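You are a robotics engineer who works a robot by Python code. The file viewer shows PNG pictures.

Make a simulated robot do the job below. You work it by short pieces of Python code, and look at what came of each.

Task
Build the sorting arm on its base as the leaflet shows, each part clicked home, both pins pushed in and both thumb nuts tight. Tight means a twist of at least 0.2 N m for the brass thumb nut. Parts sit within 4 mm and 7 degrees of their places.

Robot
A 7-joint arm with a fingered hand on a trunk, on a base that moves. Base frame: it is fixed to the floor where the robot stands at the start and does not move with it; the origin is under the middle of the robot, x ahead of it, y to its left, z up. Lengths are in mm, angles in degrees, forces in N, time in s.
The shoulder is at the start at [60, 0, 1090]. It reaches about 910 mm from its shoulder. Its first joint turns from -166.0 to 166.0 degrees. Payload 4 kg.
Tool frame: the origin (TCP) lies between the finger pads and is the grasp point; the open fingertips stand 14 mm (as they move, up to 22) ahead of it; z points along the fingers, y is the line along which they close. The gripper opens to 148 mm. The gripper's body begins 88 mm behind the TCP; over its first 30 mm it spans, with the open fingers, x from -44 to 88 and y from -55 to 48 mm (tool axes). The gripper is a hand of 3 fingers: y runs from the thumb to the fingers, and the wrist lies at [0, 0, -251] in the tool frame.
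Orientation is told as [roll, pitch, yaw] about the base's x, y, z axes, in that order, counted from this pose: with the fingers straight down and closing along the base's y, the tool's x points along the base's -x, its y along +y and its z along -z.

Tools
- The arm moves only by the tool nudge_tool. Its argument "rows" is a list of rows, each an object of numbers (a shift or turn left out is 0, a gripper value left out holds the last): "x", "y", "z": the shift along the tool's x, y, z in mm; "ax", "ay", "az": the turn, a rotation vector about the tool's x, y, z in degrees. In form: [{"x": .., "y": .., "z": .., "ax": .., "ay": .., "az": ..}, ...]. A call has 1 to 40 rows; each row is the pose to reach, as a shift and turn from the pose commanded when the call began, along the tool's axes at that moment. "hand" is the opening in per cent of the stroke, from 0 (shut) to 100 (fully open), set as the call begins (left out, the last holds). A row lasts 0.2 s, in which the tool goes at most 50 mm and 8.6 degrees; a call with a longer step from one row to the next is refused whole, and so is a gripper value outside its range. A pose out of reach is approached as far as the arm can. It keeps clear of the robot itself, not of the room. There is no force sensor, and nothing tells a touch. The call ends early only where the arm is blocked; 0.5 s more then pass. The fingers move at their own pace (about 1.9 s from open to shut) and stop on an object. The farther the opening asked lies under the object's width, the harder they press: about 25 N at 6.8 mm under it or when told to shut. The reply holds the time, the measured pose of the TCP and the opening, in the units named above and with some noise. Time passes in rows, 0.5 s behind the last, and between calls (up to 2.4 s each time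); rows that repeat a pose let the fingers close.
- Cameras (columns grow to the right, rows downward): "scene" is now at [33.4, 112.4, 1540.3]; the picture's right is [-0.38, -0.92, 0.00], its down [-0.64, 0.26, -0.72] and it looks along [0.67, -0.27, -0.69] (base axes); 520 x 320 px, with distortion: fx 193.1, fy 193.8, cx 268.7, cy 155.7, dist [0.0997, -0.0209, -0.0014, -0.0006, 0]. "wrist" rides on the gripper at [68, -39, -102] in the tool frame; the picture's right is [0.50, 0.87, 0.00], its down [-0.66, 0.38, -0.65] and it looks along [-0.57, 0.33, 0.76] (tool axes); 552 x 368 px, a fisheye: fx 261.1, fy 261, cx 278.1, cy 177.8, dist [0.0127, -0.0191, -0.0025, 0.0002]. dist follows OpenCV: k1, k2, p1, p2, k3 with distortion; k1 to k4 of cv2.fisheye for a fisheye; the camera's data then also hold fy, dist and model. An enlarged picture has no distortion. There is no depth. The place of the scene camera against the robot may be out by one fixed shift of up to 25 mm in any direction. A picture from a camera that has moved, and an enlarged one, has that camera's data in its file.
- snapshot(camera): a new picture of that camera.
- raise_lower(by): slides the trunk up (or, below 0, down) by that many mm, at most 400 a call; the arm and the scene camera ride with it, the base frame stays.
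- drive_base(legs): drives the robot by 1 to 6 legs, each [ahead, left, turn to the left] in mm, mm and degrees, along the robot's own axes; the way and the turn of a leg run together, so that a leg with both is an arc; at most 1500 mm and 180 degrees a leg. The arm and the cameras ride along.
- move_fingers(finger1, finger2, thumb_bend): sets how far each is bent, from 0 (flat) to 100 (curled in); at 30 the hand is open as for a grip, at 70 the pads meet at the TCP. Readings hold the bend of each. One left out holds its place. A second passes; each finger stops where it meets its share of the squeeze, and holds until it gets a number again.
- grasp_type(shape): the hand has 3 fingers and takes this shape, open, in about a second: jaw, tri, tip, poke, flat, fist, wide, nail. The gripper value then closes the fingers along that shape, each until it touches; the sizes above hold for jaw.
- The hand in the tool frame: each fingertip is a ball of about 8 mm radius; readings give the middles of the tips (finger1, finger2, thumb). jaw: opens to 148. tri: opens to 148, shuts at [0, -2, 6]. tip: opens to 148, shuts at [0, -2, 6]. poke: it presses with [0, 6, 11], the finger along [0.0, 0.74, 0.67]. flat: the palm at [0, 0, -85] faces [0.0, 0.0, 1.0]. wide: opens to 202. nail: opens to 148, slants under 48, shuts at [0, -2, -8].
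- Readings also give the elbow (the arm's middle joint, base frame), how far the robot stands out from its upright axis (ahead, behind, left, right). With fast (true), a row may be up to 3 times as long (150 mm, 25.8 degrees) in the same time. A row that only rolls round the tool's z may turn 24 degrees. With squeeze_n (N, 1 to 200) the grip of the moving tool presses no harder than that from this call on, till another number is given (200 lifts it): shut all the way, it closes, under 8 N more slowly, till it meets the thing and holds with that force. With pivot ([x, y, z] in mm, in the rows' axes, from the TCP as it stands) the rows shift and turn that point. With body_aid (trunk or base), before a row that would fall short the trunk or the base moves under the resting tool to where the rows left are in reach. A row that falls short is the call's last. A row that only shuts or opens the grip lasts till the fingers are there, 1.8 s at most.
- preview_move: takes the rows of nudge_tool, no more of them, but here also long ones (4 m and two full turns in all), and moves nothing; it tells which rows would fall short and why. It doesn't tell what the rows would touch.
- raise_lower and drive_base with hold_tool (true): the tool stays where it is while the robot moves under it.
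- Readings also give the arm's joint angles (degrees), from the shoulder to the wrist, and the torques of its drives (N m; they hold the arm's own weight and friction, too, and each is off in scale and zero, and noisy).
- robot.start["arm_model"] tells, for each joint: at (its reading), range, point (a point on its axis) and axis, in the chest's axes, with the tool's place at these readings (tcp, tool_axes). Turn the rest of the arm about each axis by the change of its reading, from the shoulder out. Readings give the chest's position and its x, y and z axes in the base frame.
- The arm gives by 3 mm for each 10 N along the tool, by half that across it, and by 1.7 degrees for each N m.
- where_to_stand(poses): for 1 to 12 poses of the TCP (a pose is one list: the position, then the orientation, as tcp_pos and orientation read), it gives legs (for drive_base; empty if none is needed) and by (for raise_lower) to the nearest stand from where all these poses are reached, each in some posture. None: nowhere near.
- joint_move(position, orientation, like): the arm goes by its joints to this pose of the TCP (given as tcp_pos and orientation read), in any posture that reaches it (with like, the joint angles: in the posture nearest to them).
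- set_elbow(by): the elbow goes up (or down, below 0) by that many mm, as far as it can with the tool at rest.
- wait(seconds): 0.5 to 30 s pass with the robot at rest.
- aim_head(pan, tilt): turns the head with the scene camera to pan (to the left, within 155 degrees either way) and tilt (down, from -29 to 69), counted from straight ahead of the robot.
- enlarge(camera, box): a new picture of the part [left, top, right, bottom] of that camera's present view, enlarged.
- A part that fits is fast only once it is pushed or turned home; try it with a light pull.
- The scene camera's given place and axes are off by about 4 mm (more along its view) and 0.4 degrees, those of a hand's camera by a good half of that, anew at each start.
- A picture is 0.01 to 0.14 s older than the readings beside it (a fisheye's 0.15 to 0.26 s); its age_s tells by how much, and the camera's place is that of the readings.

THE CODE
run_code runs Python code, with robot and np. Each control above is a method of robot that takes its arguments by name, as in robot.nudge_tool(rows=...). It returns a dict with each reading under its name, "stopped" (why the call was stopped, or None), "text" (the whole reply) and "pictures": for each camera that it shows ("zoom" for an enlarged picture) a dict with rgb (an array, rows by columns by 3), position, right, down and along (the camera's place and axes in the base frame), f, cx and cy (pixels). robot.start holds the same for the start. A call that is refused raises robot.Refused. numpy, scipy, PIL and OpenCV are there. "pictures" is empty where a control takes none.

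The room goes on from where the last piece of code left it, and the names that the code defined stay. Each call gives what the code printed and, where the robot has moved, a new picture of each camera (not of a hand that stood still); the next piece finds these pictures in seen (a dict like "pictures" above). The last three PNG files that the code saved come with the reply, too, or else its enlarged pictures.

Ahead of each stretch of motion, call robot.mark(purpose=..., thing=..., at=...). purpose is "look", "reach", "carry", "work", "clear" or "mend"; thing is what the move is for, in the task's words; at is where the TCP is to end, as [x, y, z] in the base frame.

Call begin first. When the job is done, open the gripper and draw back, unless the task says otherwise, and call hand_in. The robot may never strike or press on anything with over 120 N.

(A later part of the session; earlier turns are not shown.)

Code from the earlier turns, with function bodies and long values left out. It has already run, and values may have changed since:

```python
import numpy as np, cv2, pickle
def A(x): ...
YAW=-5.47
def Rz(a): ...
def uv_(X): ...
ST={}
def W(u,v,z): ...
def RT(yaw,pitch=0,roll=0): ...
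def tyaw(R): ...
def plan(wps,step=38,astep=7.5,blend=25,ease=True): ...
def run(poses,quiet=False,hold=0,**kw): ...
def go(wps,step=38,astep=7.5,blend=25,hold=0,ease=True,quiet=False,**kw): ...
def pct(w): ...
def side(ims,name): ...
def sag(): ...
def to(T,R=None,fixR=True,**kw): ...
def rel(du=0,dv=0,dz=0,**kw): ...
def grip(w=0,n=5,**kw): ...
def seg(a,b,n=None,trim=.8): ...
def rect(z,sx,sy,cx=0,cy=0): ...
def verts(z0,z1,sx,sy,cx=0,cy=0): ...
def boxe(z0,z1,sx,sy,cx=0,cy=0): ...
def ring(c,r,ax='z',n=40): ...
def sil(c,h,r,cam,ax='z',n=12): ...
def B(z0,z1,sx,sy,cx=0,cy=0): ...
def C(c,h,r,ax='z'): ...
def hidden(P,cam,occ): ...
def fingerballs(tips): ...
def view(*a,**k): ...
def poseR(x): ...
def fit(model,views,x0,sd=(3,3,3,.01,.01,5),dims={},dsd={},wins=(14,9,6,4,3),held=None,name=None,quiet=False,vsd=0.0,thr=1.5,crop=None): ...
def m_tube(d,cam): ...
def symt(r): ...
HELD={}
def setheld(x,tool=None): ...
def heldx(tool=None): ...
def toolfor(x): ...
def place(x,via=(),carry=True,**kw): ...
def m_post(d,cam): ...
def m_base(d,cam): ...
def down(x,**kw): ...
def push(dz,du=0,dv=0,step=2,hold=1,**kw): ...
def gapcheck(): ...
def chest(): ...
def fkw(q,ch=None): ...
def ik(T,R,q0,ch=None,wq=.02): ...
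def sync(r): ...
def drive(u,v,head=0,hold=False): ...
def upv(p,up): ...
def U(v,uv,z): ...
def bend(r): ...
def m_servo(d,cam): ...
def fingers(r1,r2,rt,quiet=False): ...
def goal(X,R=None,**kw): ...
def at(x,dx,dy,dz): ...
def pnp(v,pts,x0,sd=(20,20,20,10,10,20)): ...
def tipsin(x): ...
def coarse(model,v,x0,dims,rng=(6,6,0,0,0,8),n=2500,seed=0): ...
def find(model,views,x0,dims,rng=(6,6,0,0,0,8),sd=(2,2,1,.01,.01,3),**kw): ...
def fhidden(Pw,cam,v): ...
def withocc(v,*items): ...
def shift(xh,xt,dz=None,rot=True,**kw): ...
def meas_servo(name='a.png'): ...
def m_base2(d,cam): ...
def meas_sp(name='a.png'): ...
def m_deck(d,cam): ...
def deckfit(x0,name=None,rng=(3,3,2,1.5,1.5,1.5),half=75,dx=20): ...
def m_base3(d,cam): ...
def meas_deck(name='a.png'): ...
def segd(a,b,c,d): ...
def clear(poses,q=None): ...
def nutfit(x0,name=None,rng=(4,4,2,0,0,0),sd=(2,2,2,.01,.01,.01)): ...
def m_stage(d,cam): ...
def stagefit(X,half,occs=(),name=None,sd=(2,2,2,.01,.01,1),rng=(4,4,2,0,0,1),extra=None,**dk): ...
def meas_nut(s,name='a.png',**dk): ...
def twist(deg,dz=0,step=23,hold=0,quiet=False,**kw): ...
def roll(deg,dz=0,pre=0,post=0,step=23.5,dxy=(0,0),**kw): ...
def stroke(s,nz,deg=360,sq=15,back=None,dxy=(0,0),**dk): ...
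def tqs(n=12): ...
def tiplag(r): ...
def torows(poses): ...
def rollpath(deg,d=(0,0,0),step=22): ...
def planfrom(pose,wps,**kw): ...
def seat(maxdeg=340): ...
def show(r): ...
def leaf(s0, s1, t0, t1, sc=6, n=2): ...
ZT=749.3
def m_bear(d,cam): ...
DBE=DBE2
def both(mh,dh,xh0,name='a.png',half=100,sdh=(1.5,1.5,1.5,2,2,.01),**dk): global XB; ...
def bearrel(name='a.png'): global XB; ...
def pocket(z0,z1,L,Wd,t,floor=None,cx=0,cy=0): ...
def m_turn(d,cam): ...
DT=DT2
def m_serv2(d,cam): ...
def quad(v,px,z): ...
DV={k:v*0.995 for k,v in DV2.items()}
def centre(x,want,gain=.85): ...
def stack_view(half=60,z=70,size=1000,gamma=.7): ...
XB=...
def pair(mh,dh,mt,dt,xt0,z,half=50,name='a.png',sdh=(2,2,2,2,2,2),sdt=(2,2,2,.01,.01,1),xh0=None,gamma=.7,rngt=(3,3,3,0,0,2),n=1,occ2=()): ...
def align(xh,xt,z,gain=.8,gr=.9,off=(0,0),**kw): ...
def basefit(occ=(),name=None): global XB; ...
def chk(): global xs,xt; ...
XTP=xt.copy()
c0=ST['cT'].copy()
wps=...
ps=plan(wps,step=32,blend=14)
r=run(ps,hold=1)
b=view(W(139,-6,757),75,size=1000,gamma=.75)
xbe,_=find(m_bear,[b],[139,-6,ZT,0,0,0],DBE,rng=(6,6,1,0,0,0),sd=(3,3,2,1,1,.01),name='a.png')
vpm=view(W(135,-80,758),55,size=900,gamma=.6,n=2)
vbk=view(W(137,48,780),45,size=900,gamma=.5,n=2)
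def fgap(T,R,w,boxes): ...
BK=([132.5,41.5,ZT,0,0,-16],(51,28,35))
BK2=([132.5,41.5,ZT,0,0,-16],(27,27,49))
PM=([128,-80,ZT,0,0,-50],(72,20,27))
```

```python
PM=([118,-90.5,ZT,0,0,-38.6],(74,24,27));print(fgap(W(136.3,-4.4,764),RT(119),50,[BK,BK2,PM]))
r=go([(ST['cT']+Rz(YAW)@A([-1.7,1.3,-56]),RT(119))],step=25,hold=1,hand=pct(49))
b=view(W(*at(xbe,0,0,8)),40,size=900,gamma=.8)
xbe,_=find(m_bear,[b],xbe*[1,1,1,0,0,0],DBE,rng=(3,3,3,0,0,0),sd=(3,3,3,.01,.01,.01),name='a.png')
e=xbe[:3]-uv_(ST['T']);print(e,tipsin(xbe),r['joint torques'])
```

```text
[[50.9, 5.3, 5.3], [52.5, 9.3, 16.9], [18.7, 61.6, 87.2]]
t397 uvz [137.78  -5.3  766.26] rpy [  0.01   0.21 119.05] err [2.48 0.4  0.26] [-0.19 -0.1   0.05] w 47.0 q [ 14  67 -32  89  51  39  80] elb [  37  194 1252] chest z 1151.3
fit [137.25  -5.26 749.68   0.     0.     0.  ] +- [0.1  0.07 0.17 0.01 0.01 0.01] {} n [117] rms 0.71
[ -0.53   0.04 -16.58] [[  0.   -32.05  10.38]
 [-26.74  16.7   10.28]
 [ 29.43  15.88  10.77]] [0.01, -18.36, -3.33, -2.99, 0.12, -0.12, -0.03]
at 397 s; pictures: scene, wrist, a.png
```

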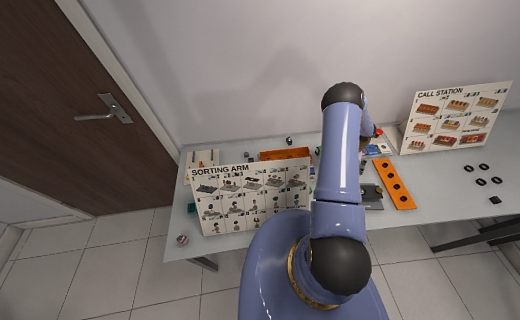

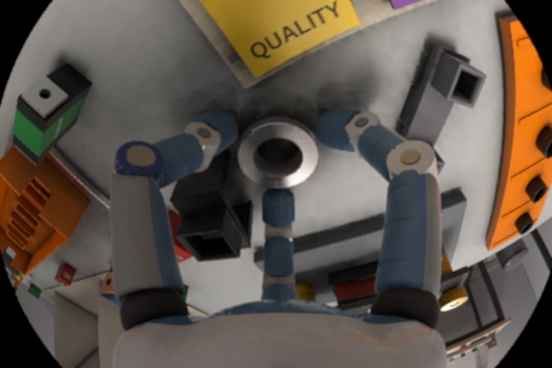

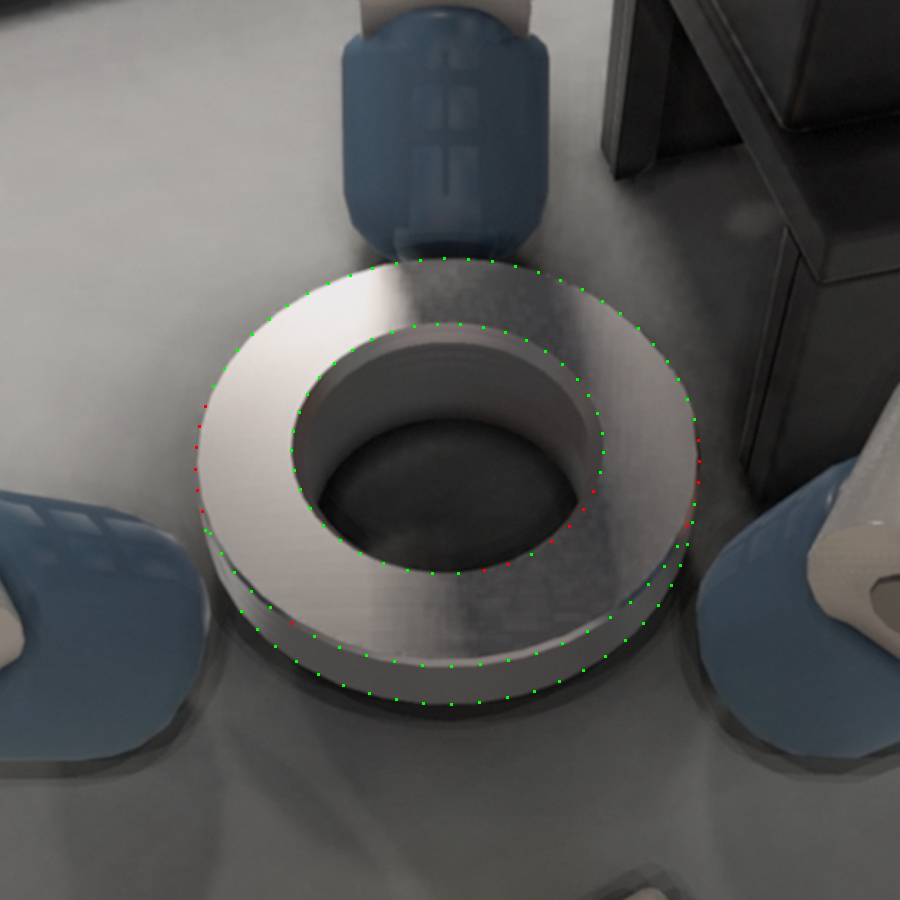

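```python
r=rel(-0.4,0,-1.7,hold=4,hand=pct(34),squeeze_n=12);print(tiplag(r),r['fingertips'])
b=view(ST['T']+ST['R']@A([0,0,10]),40,size=900,gamma=.8)
xh,_=find(m_bear,[b],xbe,DBE,rng=(2,2,2,0,0,0),sd=(3,3,3,4,4,.01),name='a.png')
t=tipsin(xh);print(xh[:3]-uv_(ST['T']),t)
setheld(xh)
if 6.5<t[:,2].mean()<10.3:
    Rb=RT(141.8);off=(Rb@HELD['t'])@Rz(YAW);tx,ty=XB[0]-off[0]-1.0,XB[1]-off[1]-.6
    robot.mark(purpose='mend',thing='bearing',at=[float(x) for x in W(XB[0],XB[1],819)])
    wps=[(ST['cT']+[0,0,62],ST['cR']),(W(95,-9,850),RT(127)),(W(tx+6,ty,848),Rb),(W(tx,ty,828),Rb)]
    r=go(wps,step=30,blend=14,hold=2)
    xh=both(m_bear,DBE,heldx()*[1,1,1,1,1,0]);print(xh[:3]-uv_(ST['T']),r['joint torques'])
```

```text
t398 uvz [137.59  -6.15 764.37] rpy [ -0.01   0.19 119.04] err [ 2.69 -0.45  0.07] [-0.16 -0.1   0.04] w 40.2 q [ 14  67 -32  89  51  39  80] elb [  39  193 1253] chest z 1151.3
(array([-0., -3., -1.]), array([26.1, 26.8, 27.3])) [[22.6, 13.0, 4.6], [-22.5, 14.6, 5.0], [-0.3, -27.3, 5.2]]
fit [137.34  -5.83 750.27   0.14   0.17   0.  ] +- [0.26 0.16 0.34 0.38 0.39 0.01] {} n [94] rms 0.69
[ -0.24   0.32 -14.1 ] [[ -0.17 -26.38   9.63]
 [-23.46  12.27   8.92]
 [ 23.95  13.2    8.94]]
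held [-0.44  0.06 14.1 ]
t400 uvz [-12.1  -13.49 828.06] rpy [ -0.08   0.41 141.72] err [0.86 0.98 0.06] [-0.19 -0.37 -0.07] w 40.4 q [ 28  47 -26 118  47  26  38] elb [ -38  149 1360] chest z 1151.3
fit [-12.22 -13.53 814.32   0.44  -0.18   0.  ] +- [0.26 0.07 0.29 0.36 0.37 0.01] {} n [100] rms 0.59
fit [-16.21 -12.57 763.5   -0.     0.    -8.19] +- [0.1  0.11 0.15 0.01 0.01 0.09] {} n [119, 40] rms 0.66
held-base [ 4.08 -0.38 50.82] rot [ 0.45 -0.18  8.19]
[ -0.13  -0.04 -13.74] [-0.62, -16.12, -2.21, -2.62, 0.02, 0.02, 0.06]
at 400 s; pictures: scene, wrist, a.png
```

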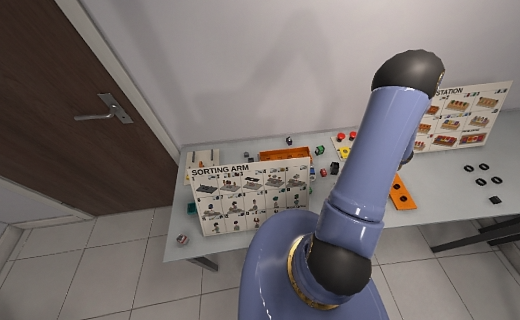

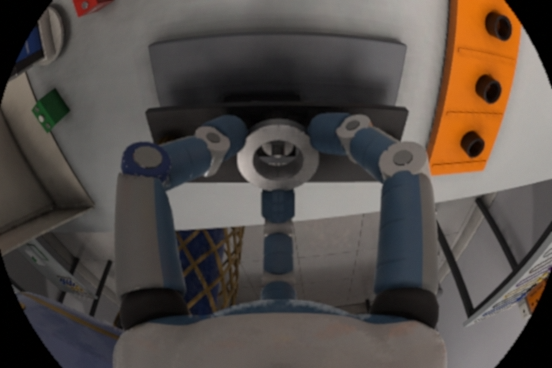

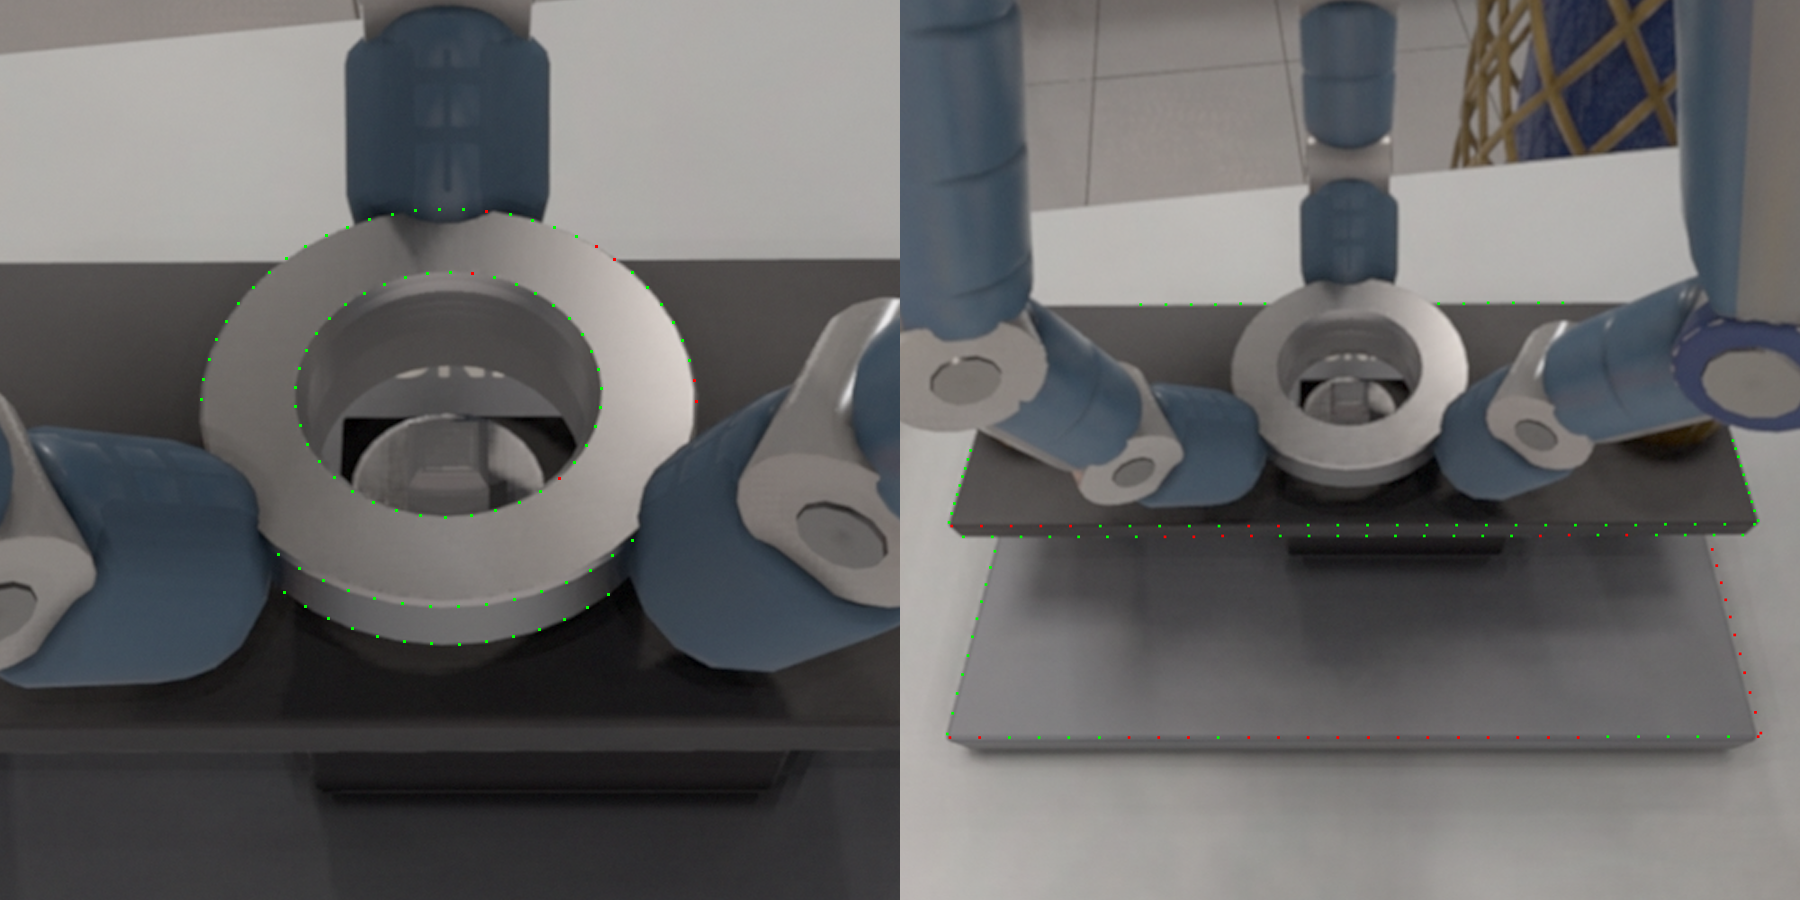

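```python
setheld(xh)
d=XB[:2]-xh[:2]
r=rel(d[0]*.85,d[1]*.85,-5.5,step=4,hold=2)
xh=both(m_bear,DBE,heldx()*[1,1,1,1,1,0]);print(xh[:3]-uv_(ST['T']),r['joint torques'],tipsin(xh))
```

```text
held [-0.18  0.13 13.74]
t402 uvz [-14.43 -13.26 823.54] rpy [ -0.04   0.54 141.76] err [1.91 0.4  1.04] [-0.3  -0.44 -0.04] w 40.4 q [ 29  47 -25 118  48  25  37] elb [ -39  146 1357] chest z 1151.3
fit [-14.58 -13.31 809.76   0.46  -0.17  -0.  ] +- [0.26 0.07 0.29 0.37 0.37 0.01] {} n [96] rms 0.61
fit [-14.93 -12.55 764.17  -0.     0.    -8.15] +- [0.09 0.1  0.13 0.01 0.01 0.09] {} n [120, 38] rms 0.67
held-base [ 0.45 -0.7  45.59] rot [ 0.47 -0.17  8.15]
[ -0.15  -0.05 -13.78] [-0.14, -15.62, -1.92, -2.59, 0.01, -0.03, 0.01] [[  9.91 -24.1    9.55]
 [-25.64   3.79   8.71]
 [ 16.88  21.72   8.37]]
at 402 s; pictures: scene, wrist, a.png
```

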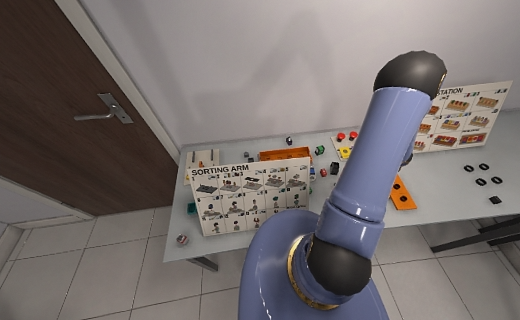

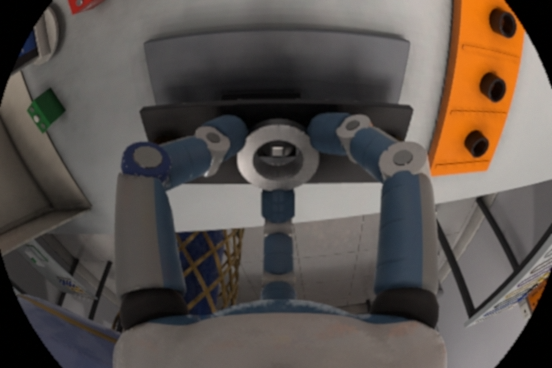

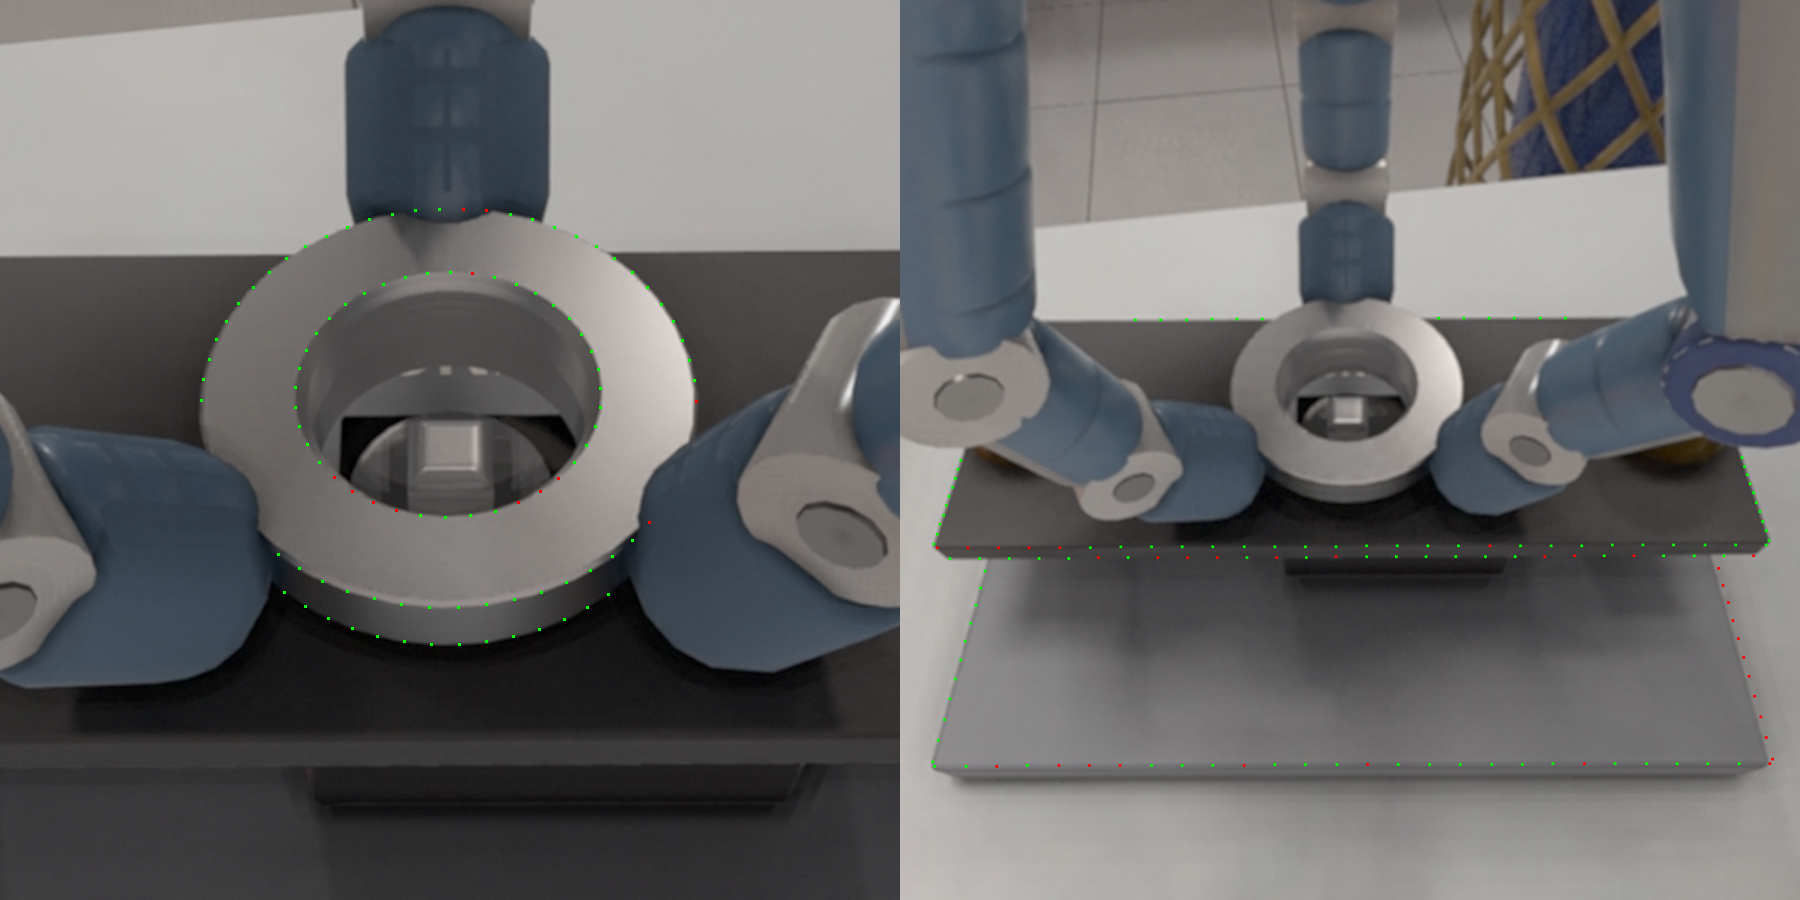

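```python
r=rel(0,0,-5,step=2,hold=2);print(r['joint torques'],r['fingertips'])
b=view(W(*at(XB,0,0,47)),36,size=900,gamma=.7)
xh,_=find(m_bear,[b],[XB[0],XB[1],XB[2]+41,0,0,0],DBE,rng=(3,3,4,2,2,0),sd=(2,2,3,2,2,.01),name='a.png')
basefit([(xh,m_bear,DBE)]);print(xh-XB,tipsin(xh))
```

```text
t403 uvz [-13.5  -12.45 821.03] rpy [ -0.49   0.29 141.57] err [2.84 1.21 3.53] [ 0.2  -0.53 -0.22] w 38.5 q [ 29  47 -25 118  48  25  37] elb [ -42  143 1354] chest z 1151.5
[-0.61, -11.53, -1.11, -1.59, 0.0, -0.17, 0.05] [[18.6, 10.5, 4.0], [-19.6, 10.9, 4.5], [0.3, -20.0, 2.8]]
fit [-13.91 -12.31 804.25  -4.29   4.16  -0.  ] +- [0.38 0.08 0.42 0.53 0.58 0.01] {} n [67] rms 0.67
fit [-13.79 -12.54 762.86  -0.     0.    -8.08] +- [0.12 0.1  0.14 0.01 0.01 0.11] {} n [128] rms 0.69
[-0.12  0.24 41.39 -4.29  4.16  8.08] [[  7.54 -20.86  11.84]
 [-22.5    2.72  10.71]
 [ 12.04  14.18  16.17]]
at 403 s; pictures: scene, wrist, a.png
```

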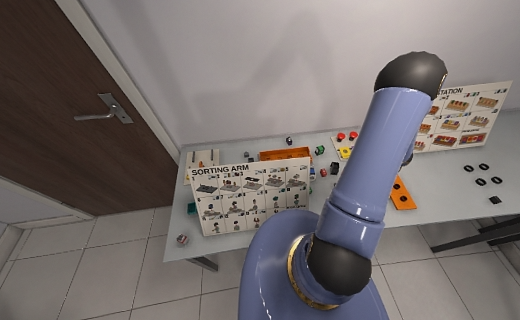

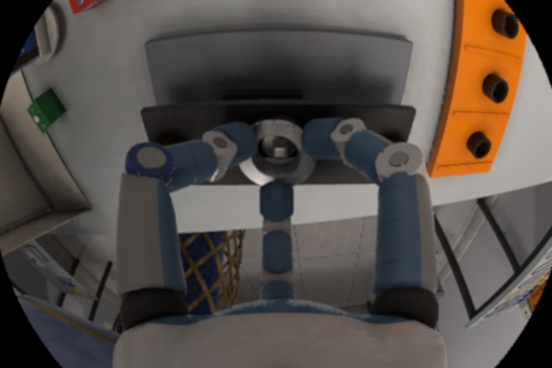

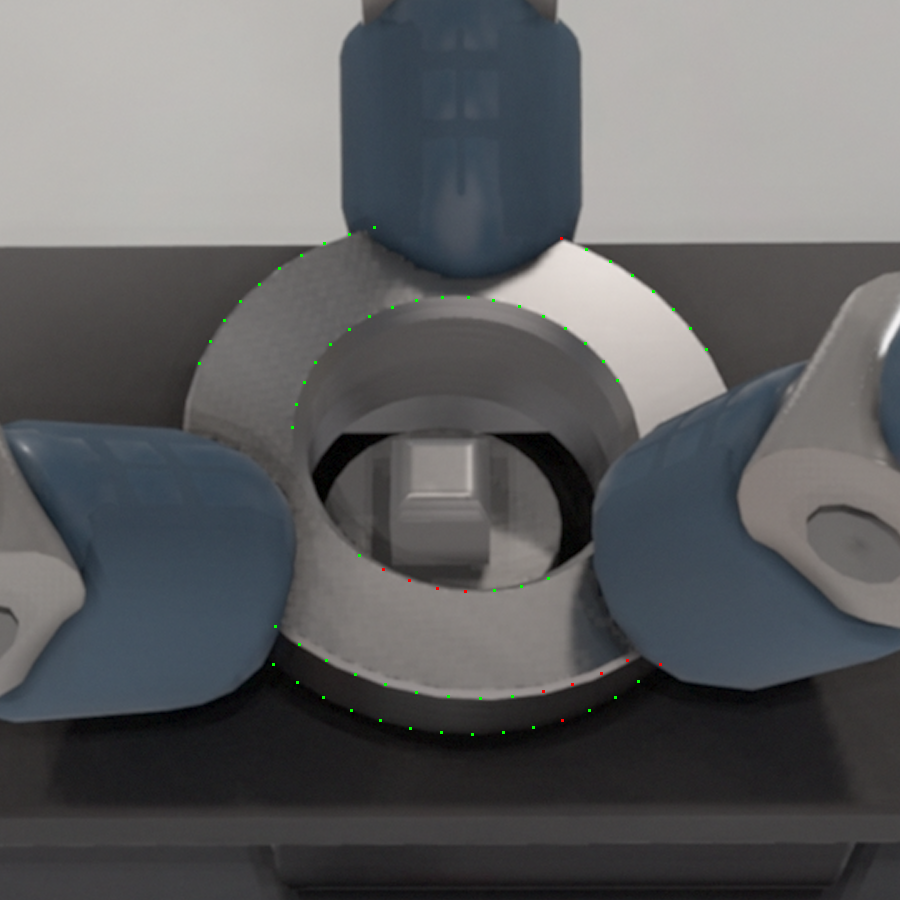

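```python
c0=ST['cT'].copy();R0_=ST['cR'].copy()
r=run([(c0+[0,0,3.5],R0_),(c0+[0,0,5],R0_),(c0+[0,0,6],R0_)],hand=pct(54));print(tiplag(r),r['joint torques'])
r=rel(0,0,12,step=12,hold=1,ease=False)
b=view(W(*at(XB,0,0,47)),36,size=900,gamma=.7)
xh,_=find(m_bear,[b],[XB[0],XB[1],XB[2]+40,0,0,0],DBE,rng=(3,3,4,4,4,0),sd=(2,2,3,3,3,.01),name='a.png')
basefit([(xh,m_bear,DBE)]);print(xh-XB,tipsin(xh))
```

```text
t404 uvz [-14.65 -13.43 821.91] rpy [ -0.09   0.2  141.62] err [ 1.7   0.23 -1.59] [-0.06 -0.21 -0.18] w 50.4 q [ 29  47 -25 118  47  25  37] elb [ -40  147 1355] chest z 1151.4
(array([ 0.,  2., -0.]), array([31.2, 31.5, 29.8])) [-0.53, -14.93, -2.0, -2.6, 0.03, -0.04, 0.05]
t405 uvz [-15.62 -12.62 834.92] rpy [ -0.16   0.23 141.67] err [ 0.72  1.04 -0.58] [-0.01 -0.28 -0.13] w 53.8 q [ 28  45 -27 118  46  27  39] elb [ -46  155 1365] chest z 1151.4
fit [-14.86 -12.21 805.57  -0.06   0.57  -0.  ] +- [0.22 0.07 0.27 0.34 0.33 0.01] {} n [121] rms 0.73
fit [-15.26 -13.25 765.88  -0.     0.    -8.14] +- [0.11 0.12 0.17 0.01 0.01 0.1 ] {} n [129] rms 0.57
[ 0.4   1.04 39.68 -0.05  0.57  8.14] [[ 13.24 -32.45  23.14]
 [-34.75   4.73  23.15]
 [ 20.61  27.51  23.29]]
at 405 s; pictures: scene, wrist, a.png
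```

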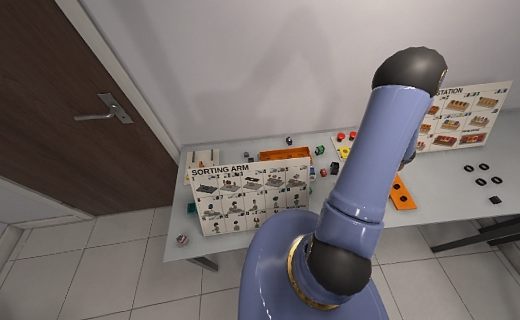

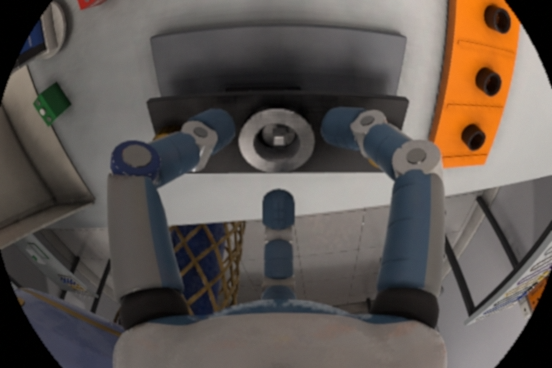

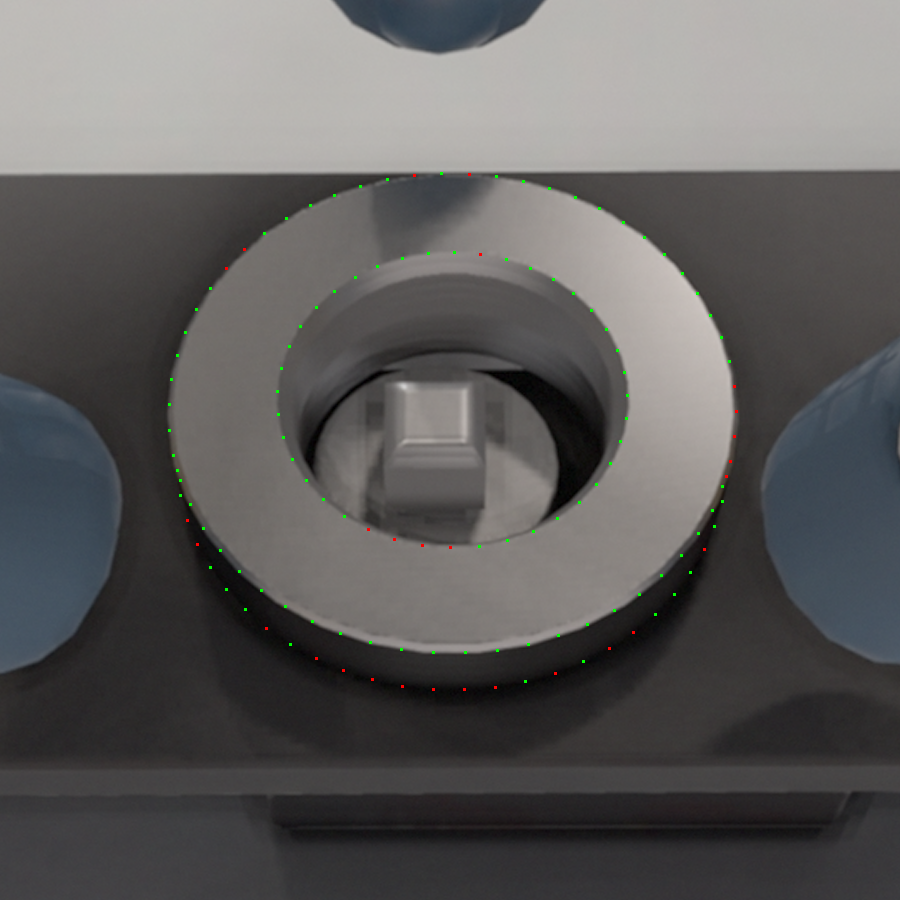

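```python
robot.mark(purpose='work',thing='bearing',at=[float(x) for x in W(xh[0],xh[1],xh[2]+22)])
d=xh[:2]-uv_(ST['T'])[:2]
c0=ST['cT']+Rz(YAW)@A([d[0]*.7,d[1]*.7,0])
r=run([(c0,R0_)]*3+[(c0+[0,0,-z],R0_) for z in (3,6,8,10,12,13.5)],hand=pct(20));print(r['joint torques'],r['fingertips'])
b=view(W(*at(XB,0,0,47)),36,size=900,gamma=.7)
xh,_=find(m_bear,[b],[XB[0],XB[1],XB[2]+39.5,0,0,0],DBE,rng=(3,3,4,0,0,0),sd=(2,2,3,.5,.5,.01),name='a.png')
basefit([(xh,m_bear,DBE)]);print(xh-XB,tipsin(xh))
```

```text
t408 uvz [-14.59 -12.34 828.29] rpy [ -0.19   0.15 141.64] err [1.22 1.03 6.29] [ 0.05 -0.24 -0.16] w 21.4 q [ 28  46 -26 118  47  26  38] elb [ -41  151 1360] chest z 1151.7
[-0.42, -8.67, -0.02, -0.26, 0.02, -0.15, 0.0] [[14.6, 8.5, 4.9], [-16.1, 9.5, 5.2], [0.8, -18.3, 6.4]]
fit [-14.25 -12.25 802.3    0.     0.12  -0.  ] +- [0.38 0.12 0.49 0.36 0.42 0.01] {} n [55] rms 0.71
fit [-14.75 -12.78 762.69  -0.     0.    -8.42] +- [0.11 0.1  0.16 0.01 0.01 0.11] {} n [127] rms 0.81
[ 0.49  0.53 39.61  0.01  0.12  8.42] [[  5.81 -15.82  21.11]
 [-18.88   2.46  20.67]
 [ 11.64  13.76  19.67]]
at 408 s; pictures: scene, wrist, a.png
```

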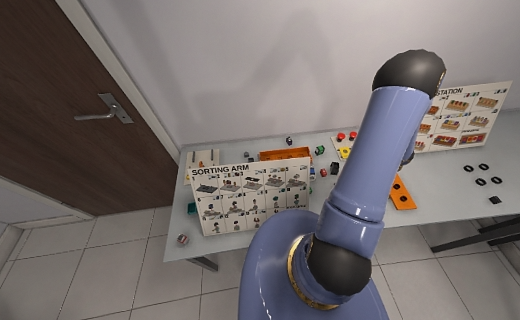

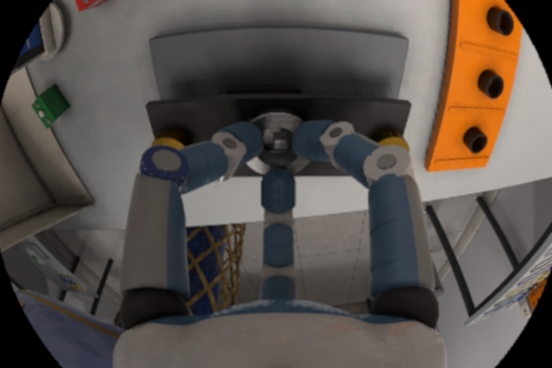

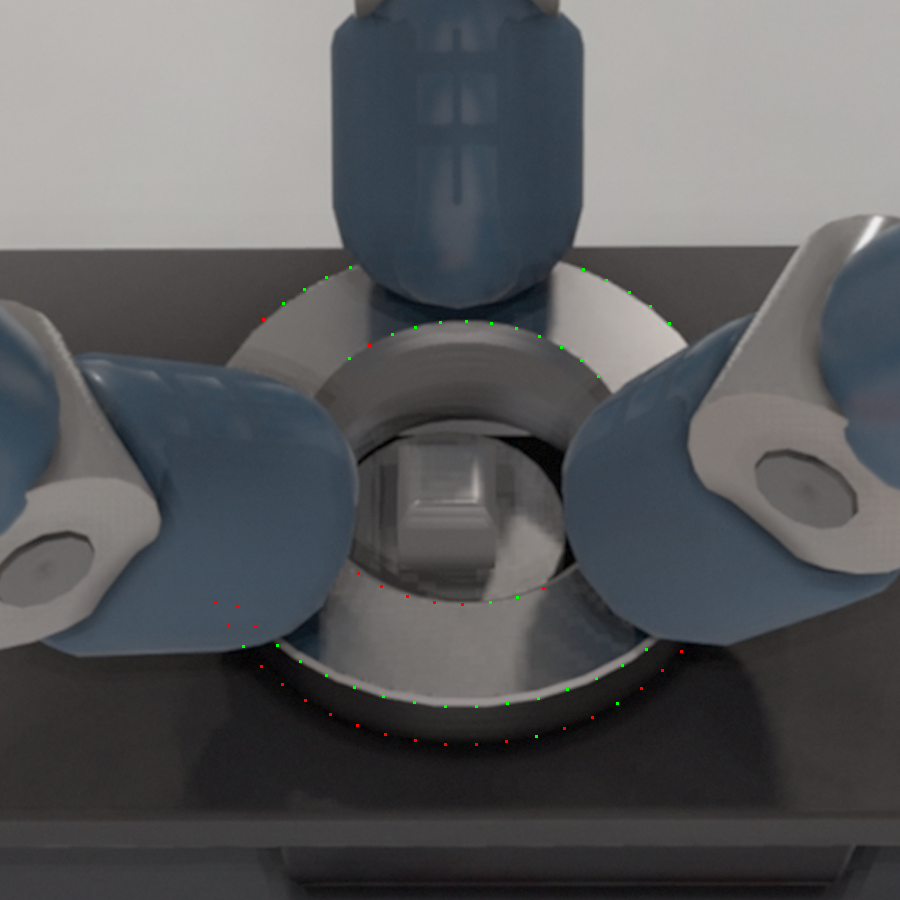

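```python
p=at(XTP,-2.9,0,0);Rs=RT(XTP[5]+150)
robot.mark(purpose='mend',thing='turntable with blue servo',at=[float(x) for x in W(p[0],p[1],779)])
c0=ST['cT'].copy()
wps=[(c0+[0,0,40],R0_),(W(60,80,868),RT(142)),(W(p[0]-3,p[1]-5,858),Rs),(W(p[0]-2.5,p[1]-1.5,835),Rs),(W(p[0]-2.5,p[1]-1.5,790),Rs)]
ps=plan(wps,step=32,blend=14);clear(ps)
r=run(ps,hold=1,hand=pct(52))
xt=XTP*[1,1,1,0,0,1];xs=xt+[0,0,15,0,0,0]
xs,xt=pair(m_serv2,DV,m_turn,DT,xt,28,xh0=xs,half=55,rngt=(4,4,3,0,0,3));print(tipsin(xt))
vdk=view(W(*at(XB,0,0,42)),50,size=700,gamma=.6,n=2,name='b.png',asp=.7)
```

```text
gaps {'fore': 33, 'upper': 236, 'hand': 28, 'fing': 34, 'cam': 137} q end [  0.  52. -21. 117.  51.  21.  64.]
t410 uvz [103.61 168.22 790.69] rpy [  0.2   -0.04 142.88] err [1.19 2.77 0.69] [-0.14  0.16 -0.09] w 53.2 q [ -1  52 -22 117  52  22  64] elb [  16  279 1335] chest z 1151.3
fit [108.02 167.62 761.47   0.11  -0.55  -7.  ] +- [0.25 0.21 0.17 0.28 0.22 0.17] {} n [159] rms 0.63
fit [108.65 167.59 746.87  -0.    -0.    -7.56] +- [0.17 0.08 0.41 0.01 0.01 0.26] {} n [128] rms 0.53
held-target [-0.63 -0.05 14.59] rot [ 0.11 -0.55  0.56] J2 -16.38
held [ 3.9  -2.29 29.22]
[[ 13.   -29.17  37.55]
 [-38.53  -0.63  39.5 ]
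 [ 10.76  29.12  37.6 ]]
at 411 s; pictures: scene, wrist, a.png, b.png
```

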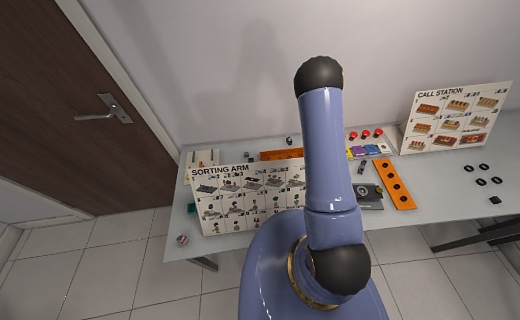

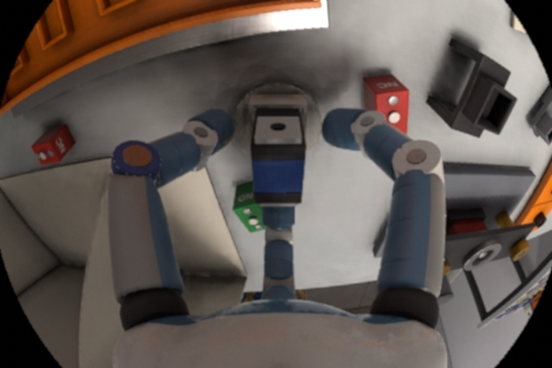

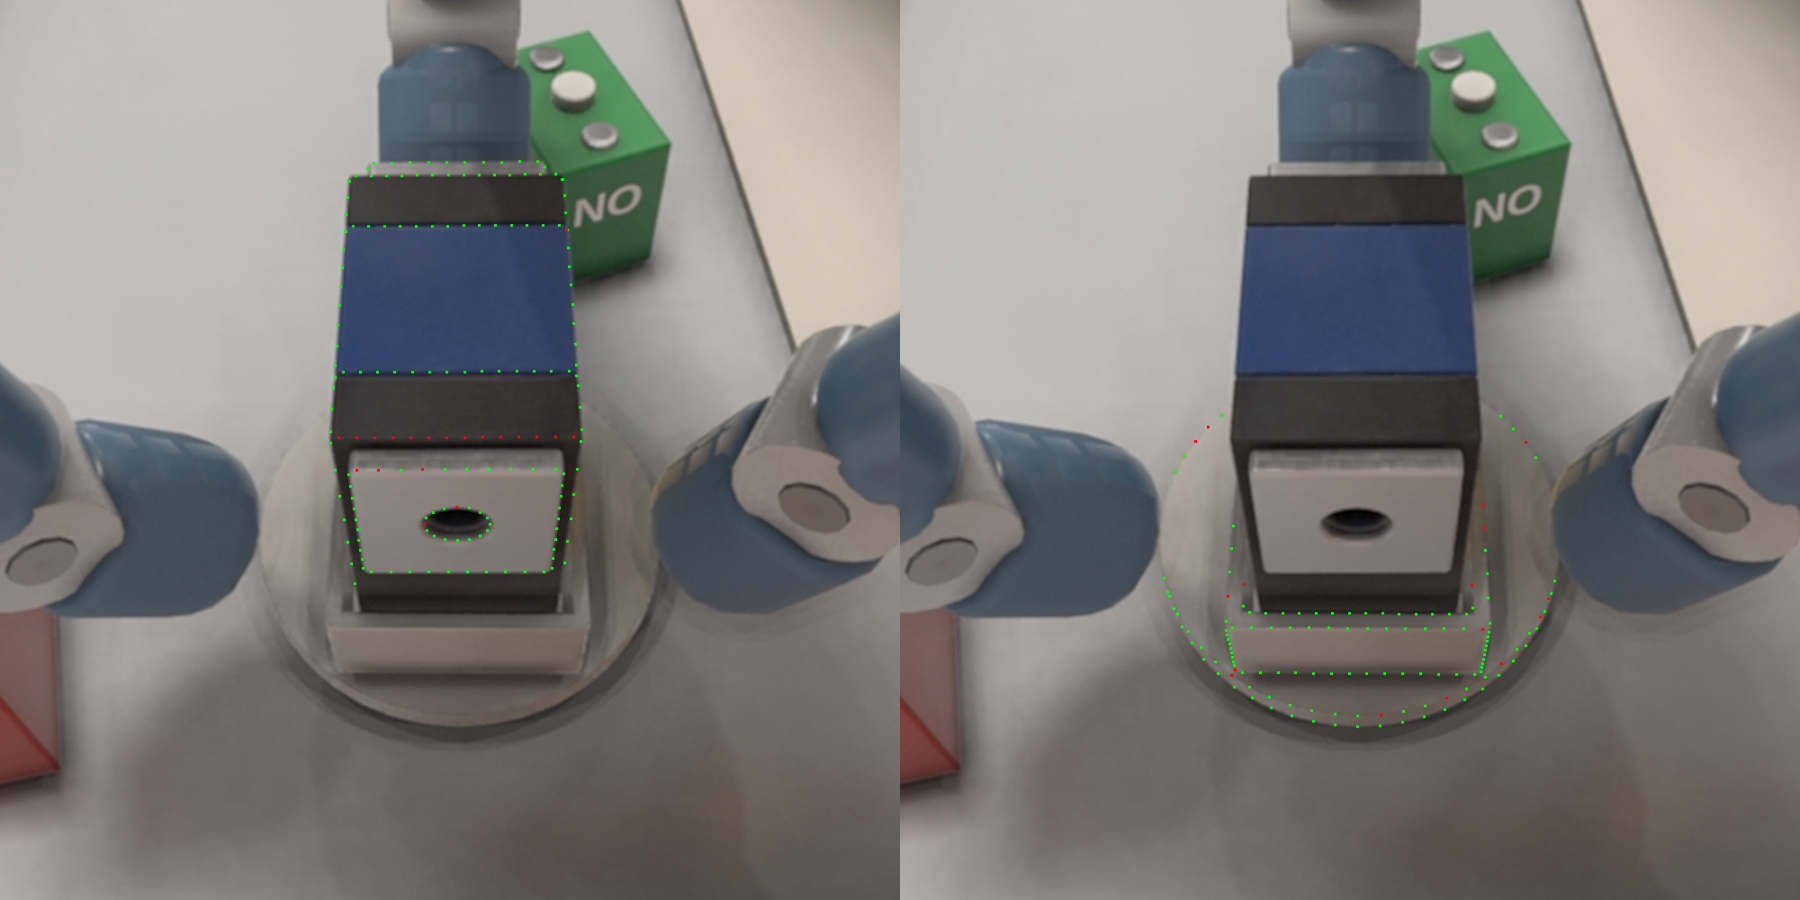

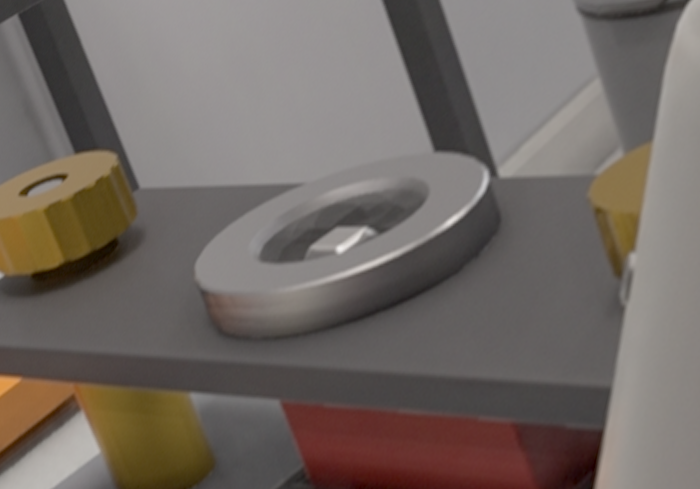

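```python
d=centre(xt,(-3.2,0,30.3))
r=go([(ST['cT']+Rz(YAW)@d,RT(xt[5]+150.3))],step=8,hold=1,hand=pct(47))
xs,xt=pair(m_serv2,DV,m_turn,DT,xt,28,xh0=xs,half=55);t=tipsin(xt);print(t)
zt=(t[:,2].mean()+tipsin(xs)[:,2].mean()+14.8)/2
c_=(ST['T']-W(*xt[:3]))@poseR(xt)
d=Rz(xt[5])@A([(-3.2-c_[0])*.6,-c_[1]*.6,np.clip(24.2-zt,-2,2)]);print(zt,d)
r=rel(*d,hold=5,hand=pct(23),squeeze_n=14);print(tiplag(r),r['fingertips'])
xs,xt=pair(m_serv2,DV,m_turn,DT,xt,28,xh0=xs,half=55,sdt=(2,2,2,2,2,2),rngt=(3,3,3,2,2,2));print(tipsin(xt))
```

```text
tcp in part [-5.08 -0.04 43.82]
t412 uvz [105.43 166.45 776.87] rpy [  0.     0.11 142.9 ] err [1.42 1.18 0.39] [-0.07 -0.08  0.16] w 46.6 q [  1  54 -20 116  53  20  63] elb [  24  273 1325] chest z 1151.3
fit [107.09 166.4  762.39   0.08  -0.44  -8.29] +- [0.23 0.17 0.14 0.22 0.19 0.16] {} n [159] rms 0.61
fit [107.8  166.39 747.61  -0.    -0.    -8.76] +- [0.18 0.08 0.37 0.01 0.01 0.26] {} n [117] rms 0.53
held-target [-0.7  -0.1  14.77] rot [ 0.08 -0.44  0.47] J2 -16.23
held [ 1.33 -0.96 14.49]
[[ 13.75 -26.94  23.41]
 [-34.58  -1.1   22.91]
 [ 12.77  26.65  23.46]]
23.27950239402983 [-0.48  0.26  0.92]
t413 uvz [104.56 166.54 777.94] rpy [  0.06   0.17 142.8 ] err [1.03 1.01 0.54] [-0.15 -0.1   0.06] w 37.8 q [  1  53 -20 116  53  20  63] elb [  22  272 1324] chest z 1151.3
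(array([-0.,  0., -0.]), array([27.9, 26.9, 26.3])) [[24.3, 13.8, 5.9], [-23.3, 13.4, 6.0], [-0.2, -26.3, 5.6]]
fit [106.18 167.27 765.     0.61  -0.29  -9.16] +- [0.22 0.16 0.14 0.21 0.18 0.16] {} n [159] rms 0.58
fit [106.66 167.3  749.99   0.28   0.18  -9.41] +- [0.19 0.25 0.47 0.56 0.37 0.3 ] {} n [117] rms 0.52
held-target [-0.48 -0.11 15.  ] rot [ 0.33 -0.47  0.25] J2 -16.26
held [ 0.81 -1.57 12.94]
[[ 13.04 -24.55  22.29]
 [-28.88  -2.    21.78]
 [ 10.06  22.35  22.26]]
at 413 s; pictures: scene, wrist, a.png
```

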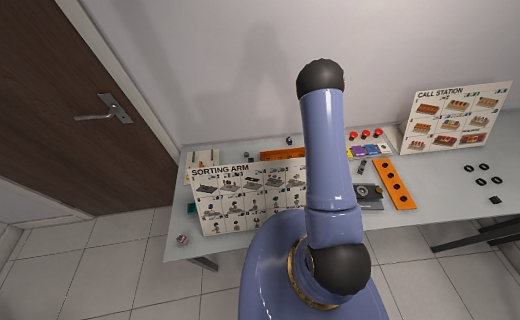

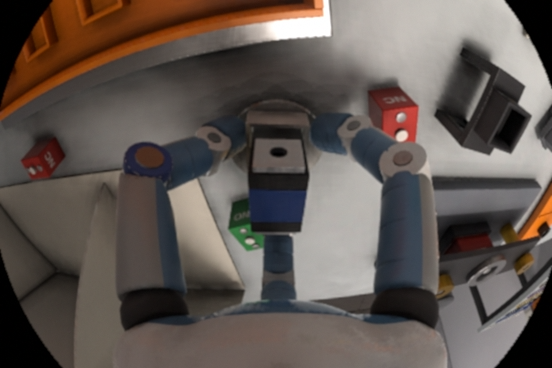

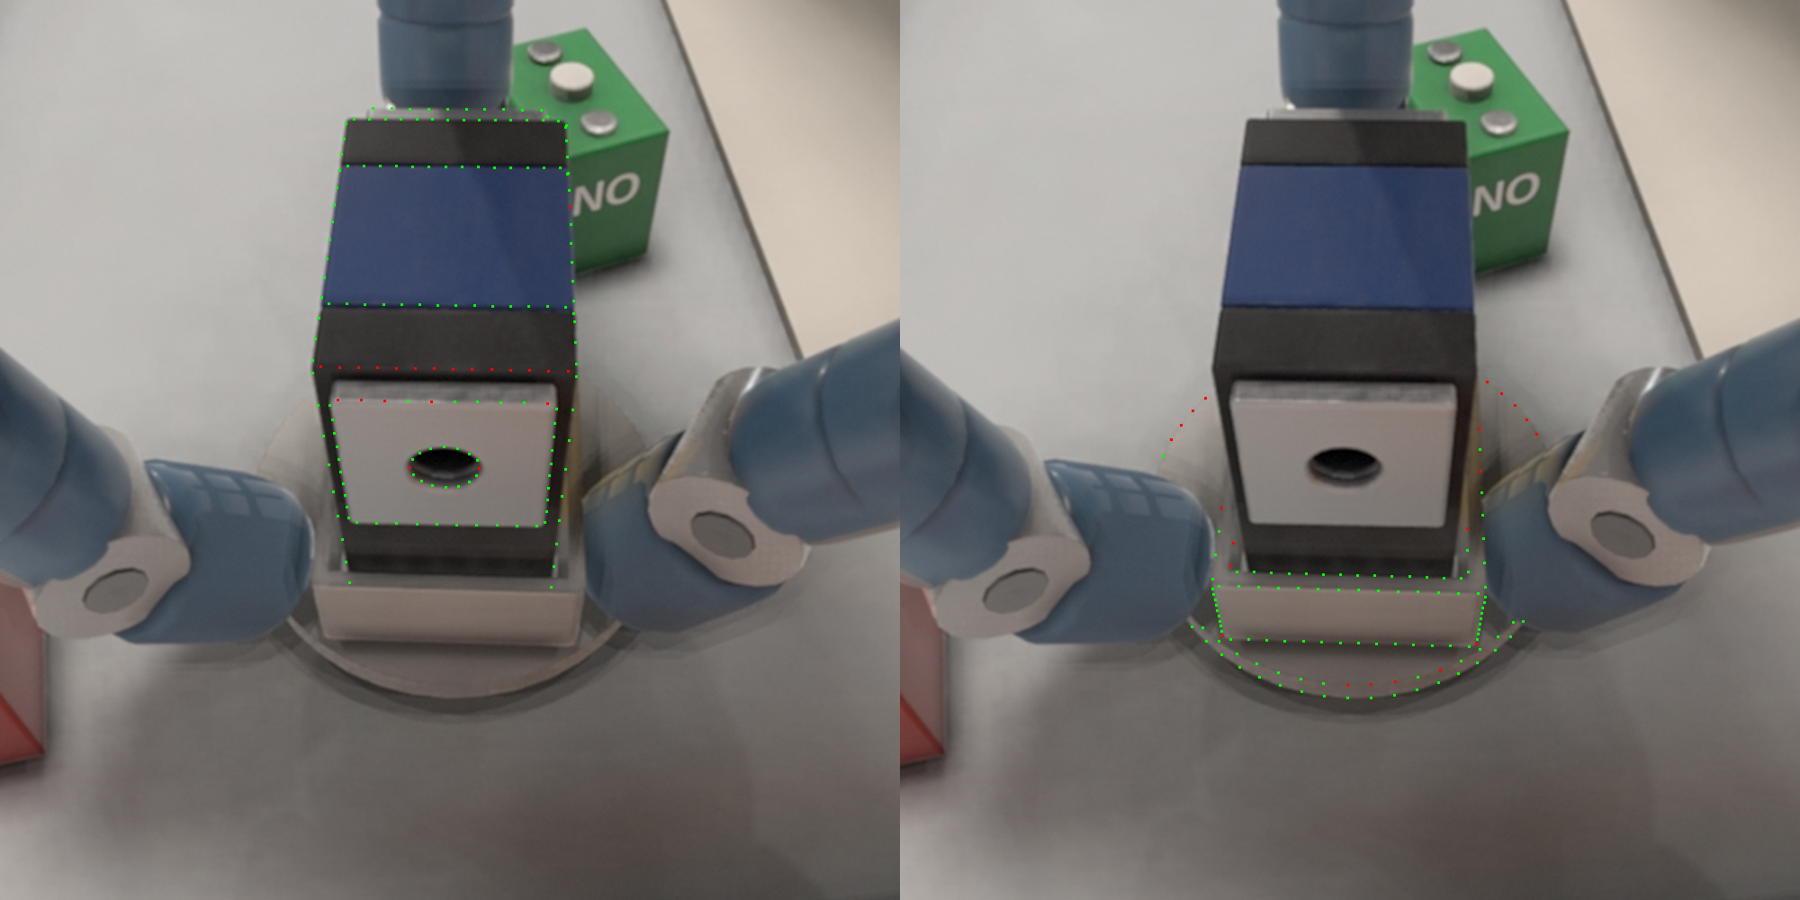

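```python
setheld(xt)
xg=A([-14.6-1.2,-12.9-.6,762.9+57,0,0,-8.2]);Tg,Rg=toolfor(xg)
robot.mark(purpose='carry',thing='turntable',at=[float(x) for x in Tg+[0,0,-16]])
wps=[(ST['cT']+[0,0,70],ST['cR']),(W(70,90,872),Rg),(Tg+[0,0,22],Rg),(Tg,Rg)]
ps=plan(wps,step=27,blend=18);clear(ps);r=run(ps,hold=2)
def turnchk(name='a.png'):
    global xs,xt
    xt=heldx();xs=np.r_[uv_(W(*xt[:3])+poseR(xt)@[-.5,0,15]),xt[3:]]
    xs,xt=pair(m_serv2,DV,m_turn,DT,xt,28,xh0=xs,half=55,sdt=(2,2,2,2,2,2),rngt=(2,2,2,1,1,2),name=name);setheld(xt)
    basefit([(xs,m_serv2,DV),(xt,m_turn,DT)]);print('TURN-BASE',Rz(-XB[5])@(xt[:3]-XB[:3]),xt[3:]-XB[3:],'servo',Rz(-XB[5])@(xs[:3]-XB[:3]),xs[3:]-XB[3:],'tips z',tipsin(xt)[:,2])
turnchk()
```

```text
held [ 1.13 -1.9  27.95]
gaps {'fore': 33, 'upper': 234, 'hand': 29, 'fing': 37, 'cam': 139} q end [ 27.  43. -28. 120.  45.  27.  37.]
t416 uvz [-16.95 -14.52 846.76] rpy [  0.15   0.72 143.6 ] err [ 1.03 -0.35 -1.08] [-0.12 -0.2  -0.4 ] w 37.7 q [ 27  44 -28 119  44  27  38] elb [ -48  160 1373] chest z 1151.3
fit [-15.36 -14.07 833.77   0.23  -0.15  -8.34] +- [0.21 0.19 0.14 0.26 0.16 0.17] {} n [170] rms 0.61
fit [-14.51 -13.85 819.02   0.36  -0.12  -8.73] +- [0.17 0.14 0.29 0.32 0.25 0.24] {} n [118] rms 0.55
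held-target [-0.81 -0.35 14.75] rot [-0.13 -0.03  0.39] J2 -15.54
held [ 0.85 -1.33 13.  ]
held [ 1.22 -2.05 27.76]
fit [-15.54 -12.97 762.02  -0.     0.    -8.33] +- [0.11 0.1  0.18 0.01 0.01 0.1 ] {} n [117] rms 0.67
TURN-BASE [ 1.15 -0.73 56.99] [ 0.36 -0.12 -0.4 ] servo [ 0.34 -1.07 71.74] [ 0.23 -0.15 -0.01] tips z [22.33 21.53 21.43]
at 416 s; pictures: scene, wrist, a.png
```

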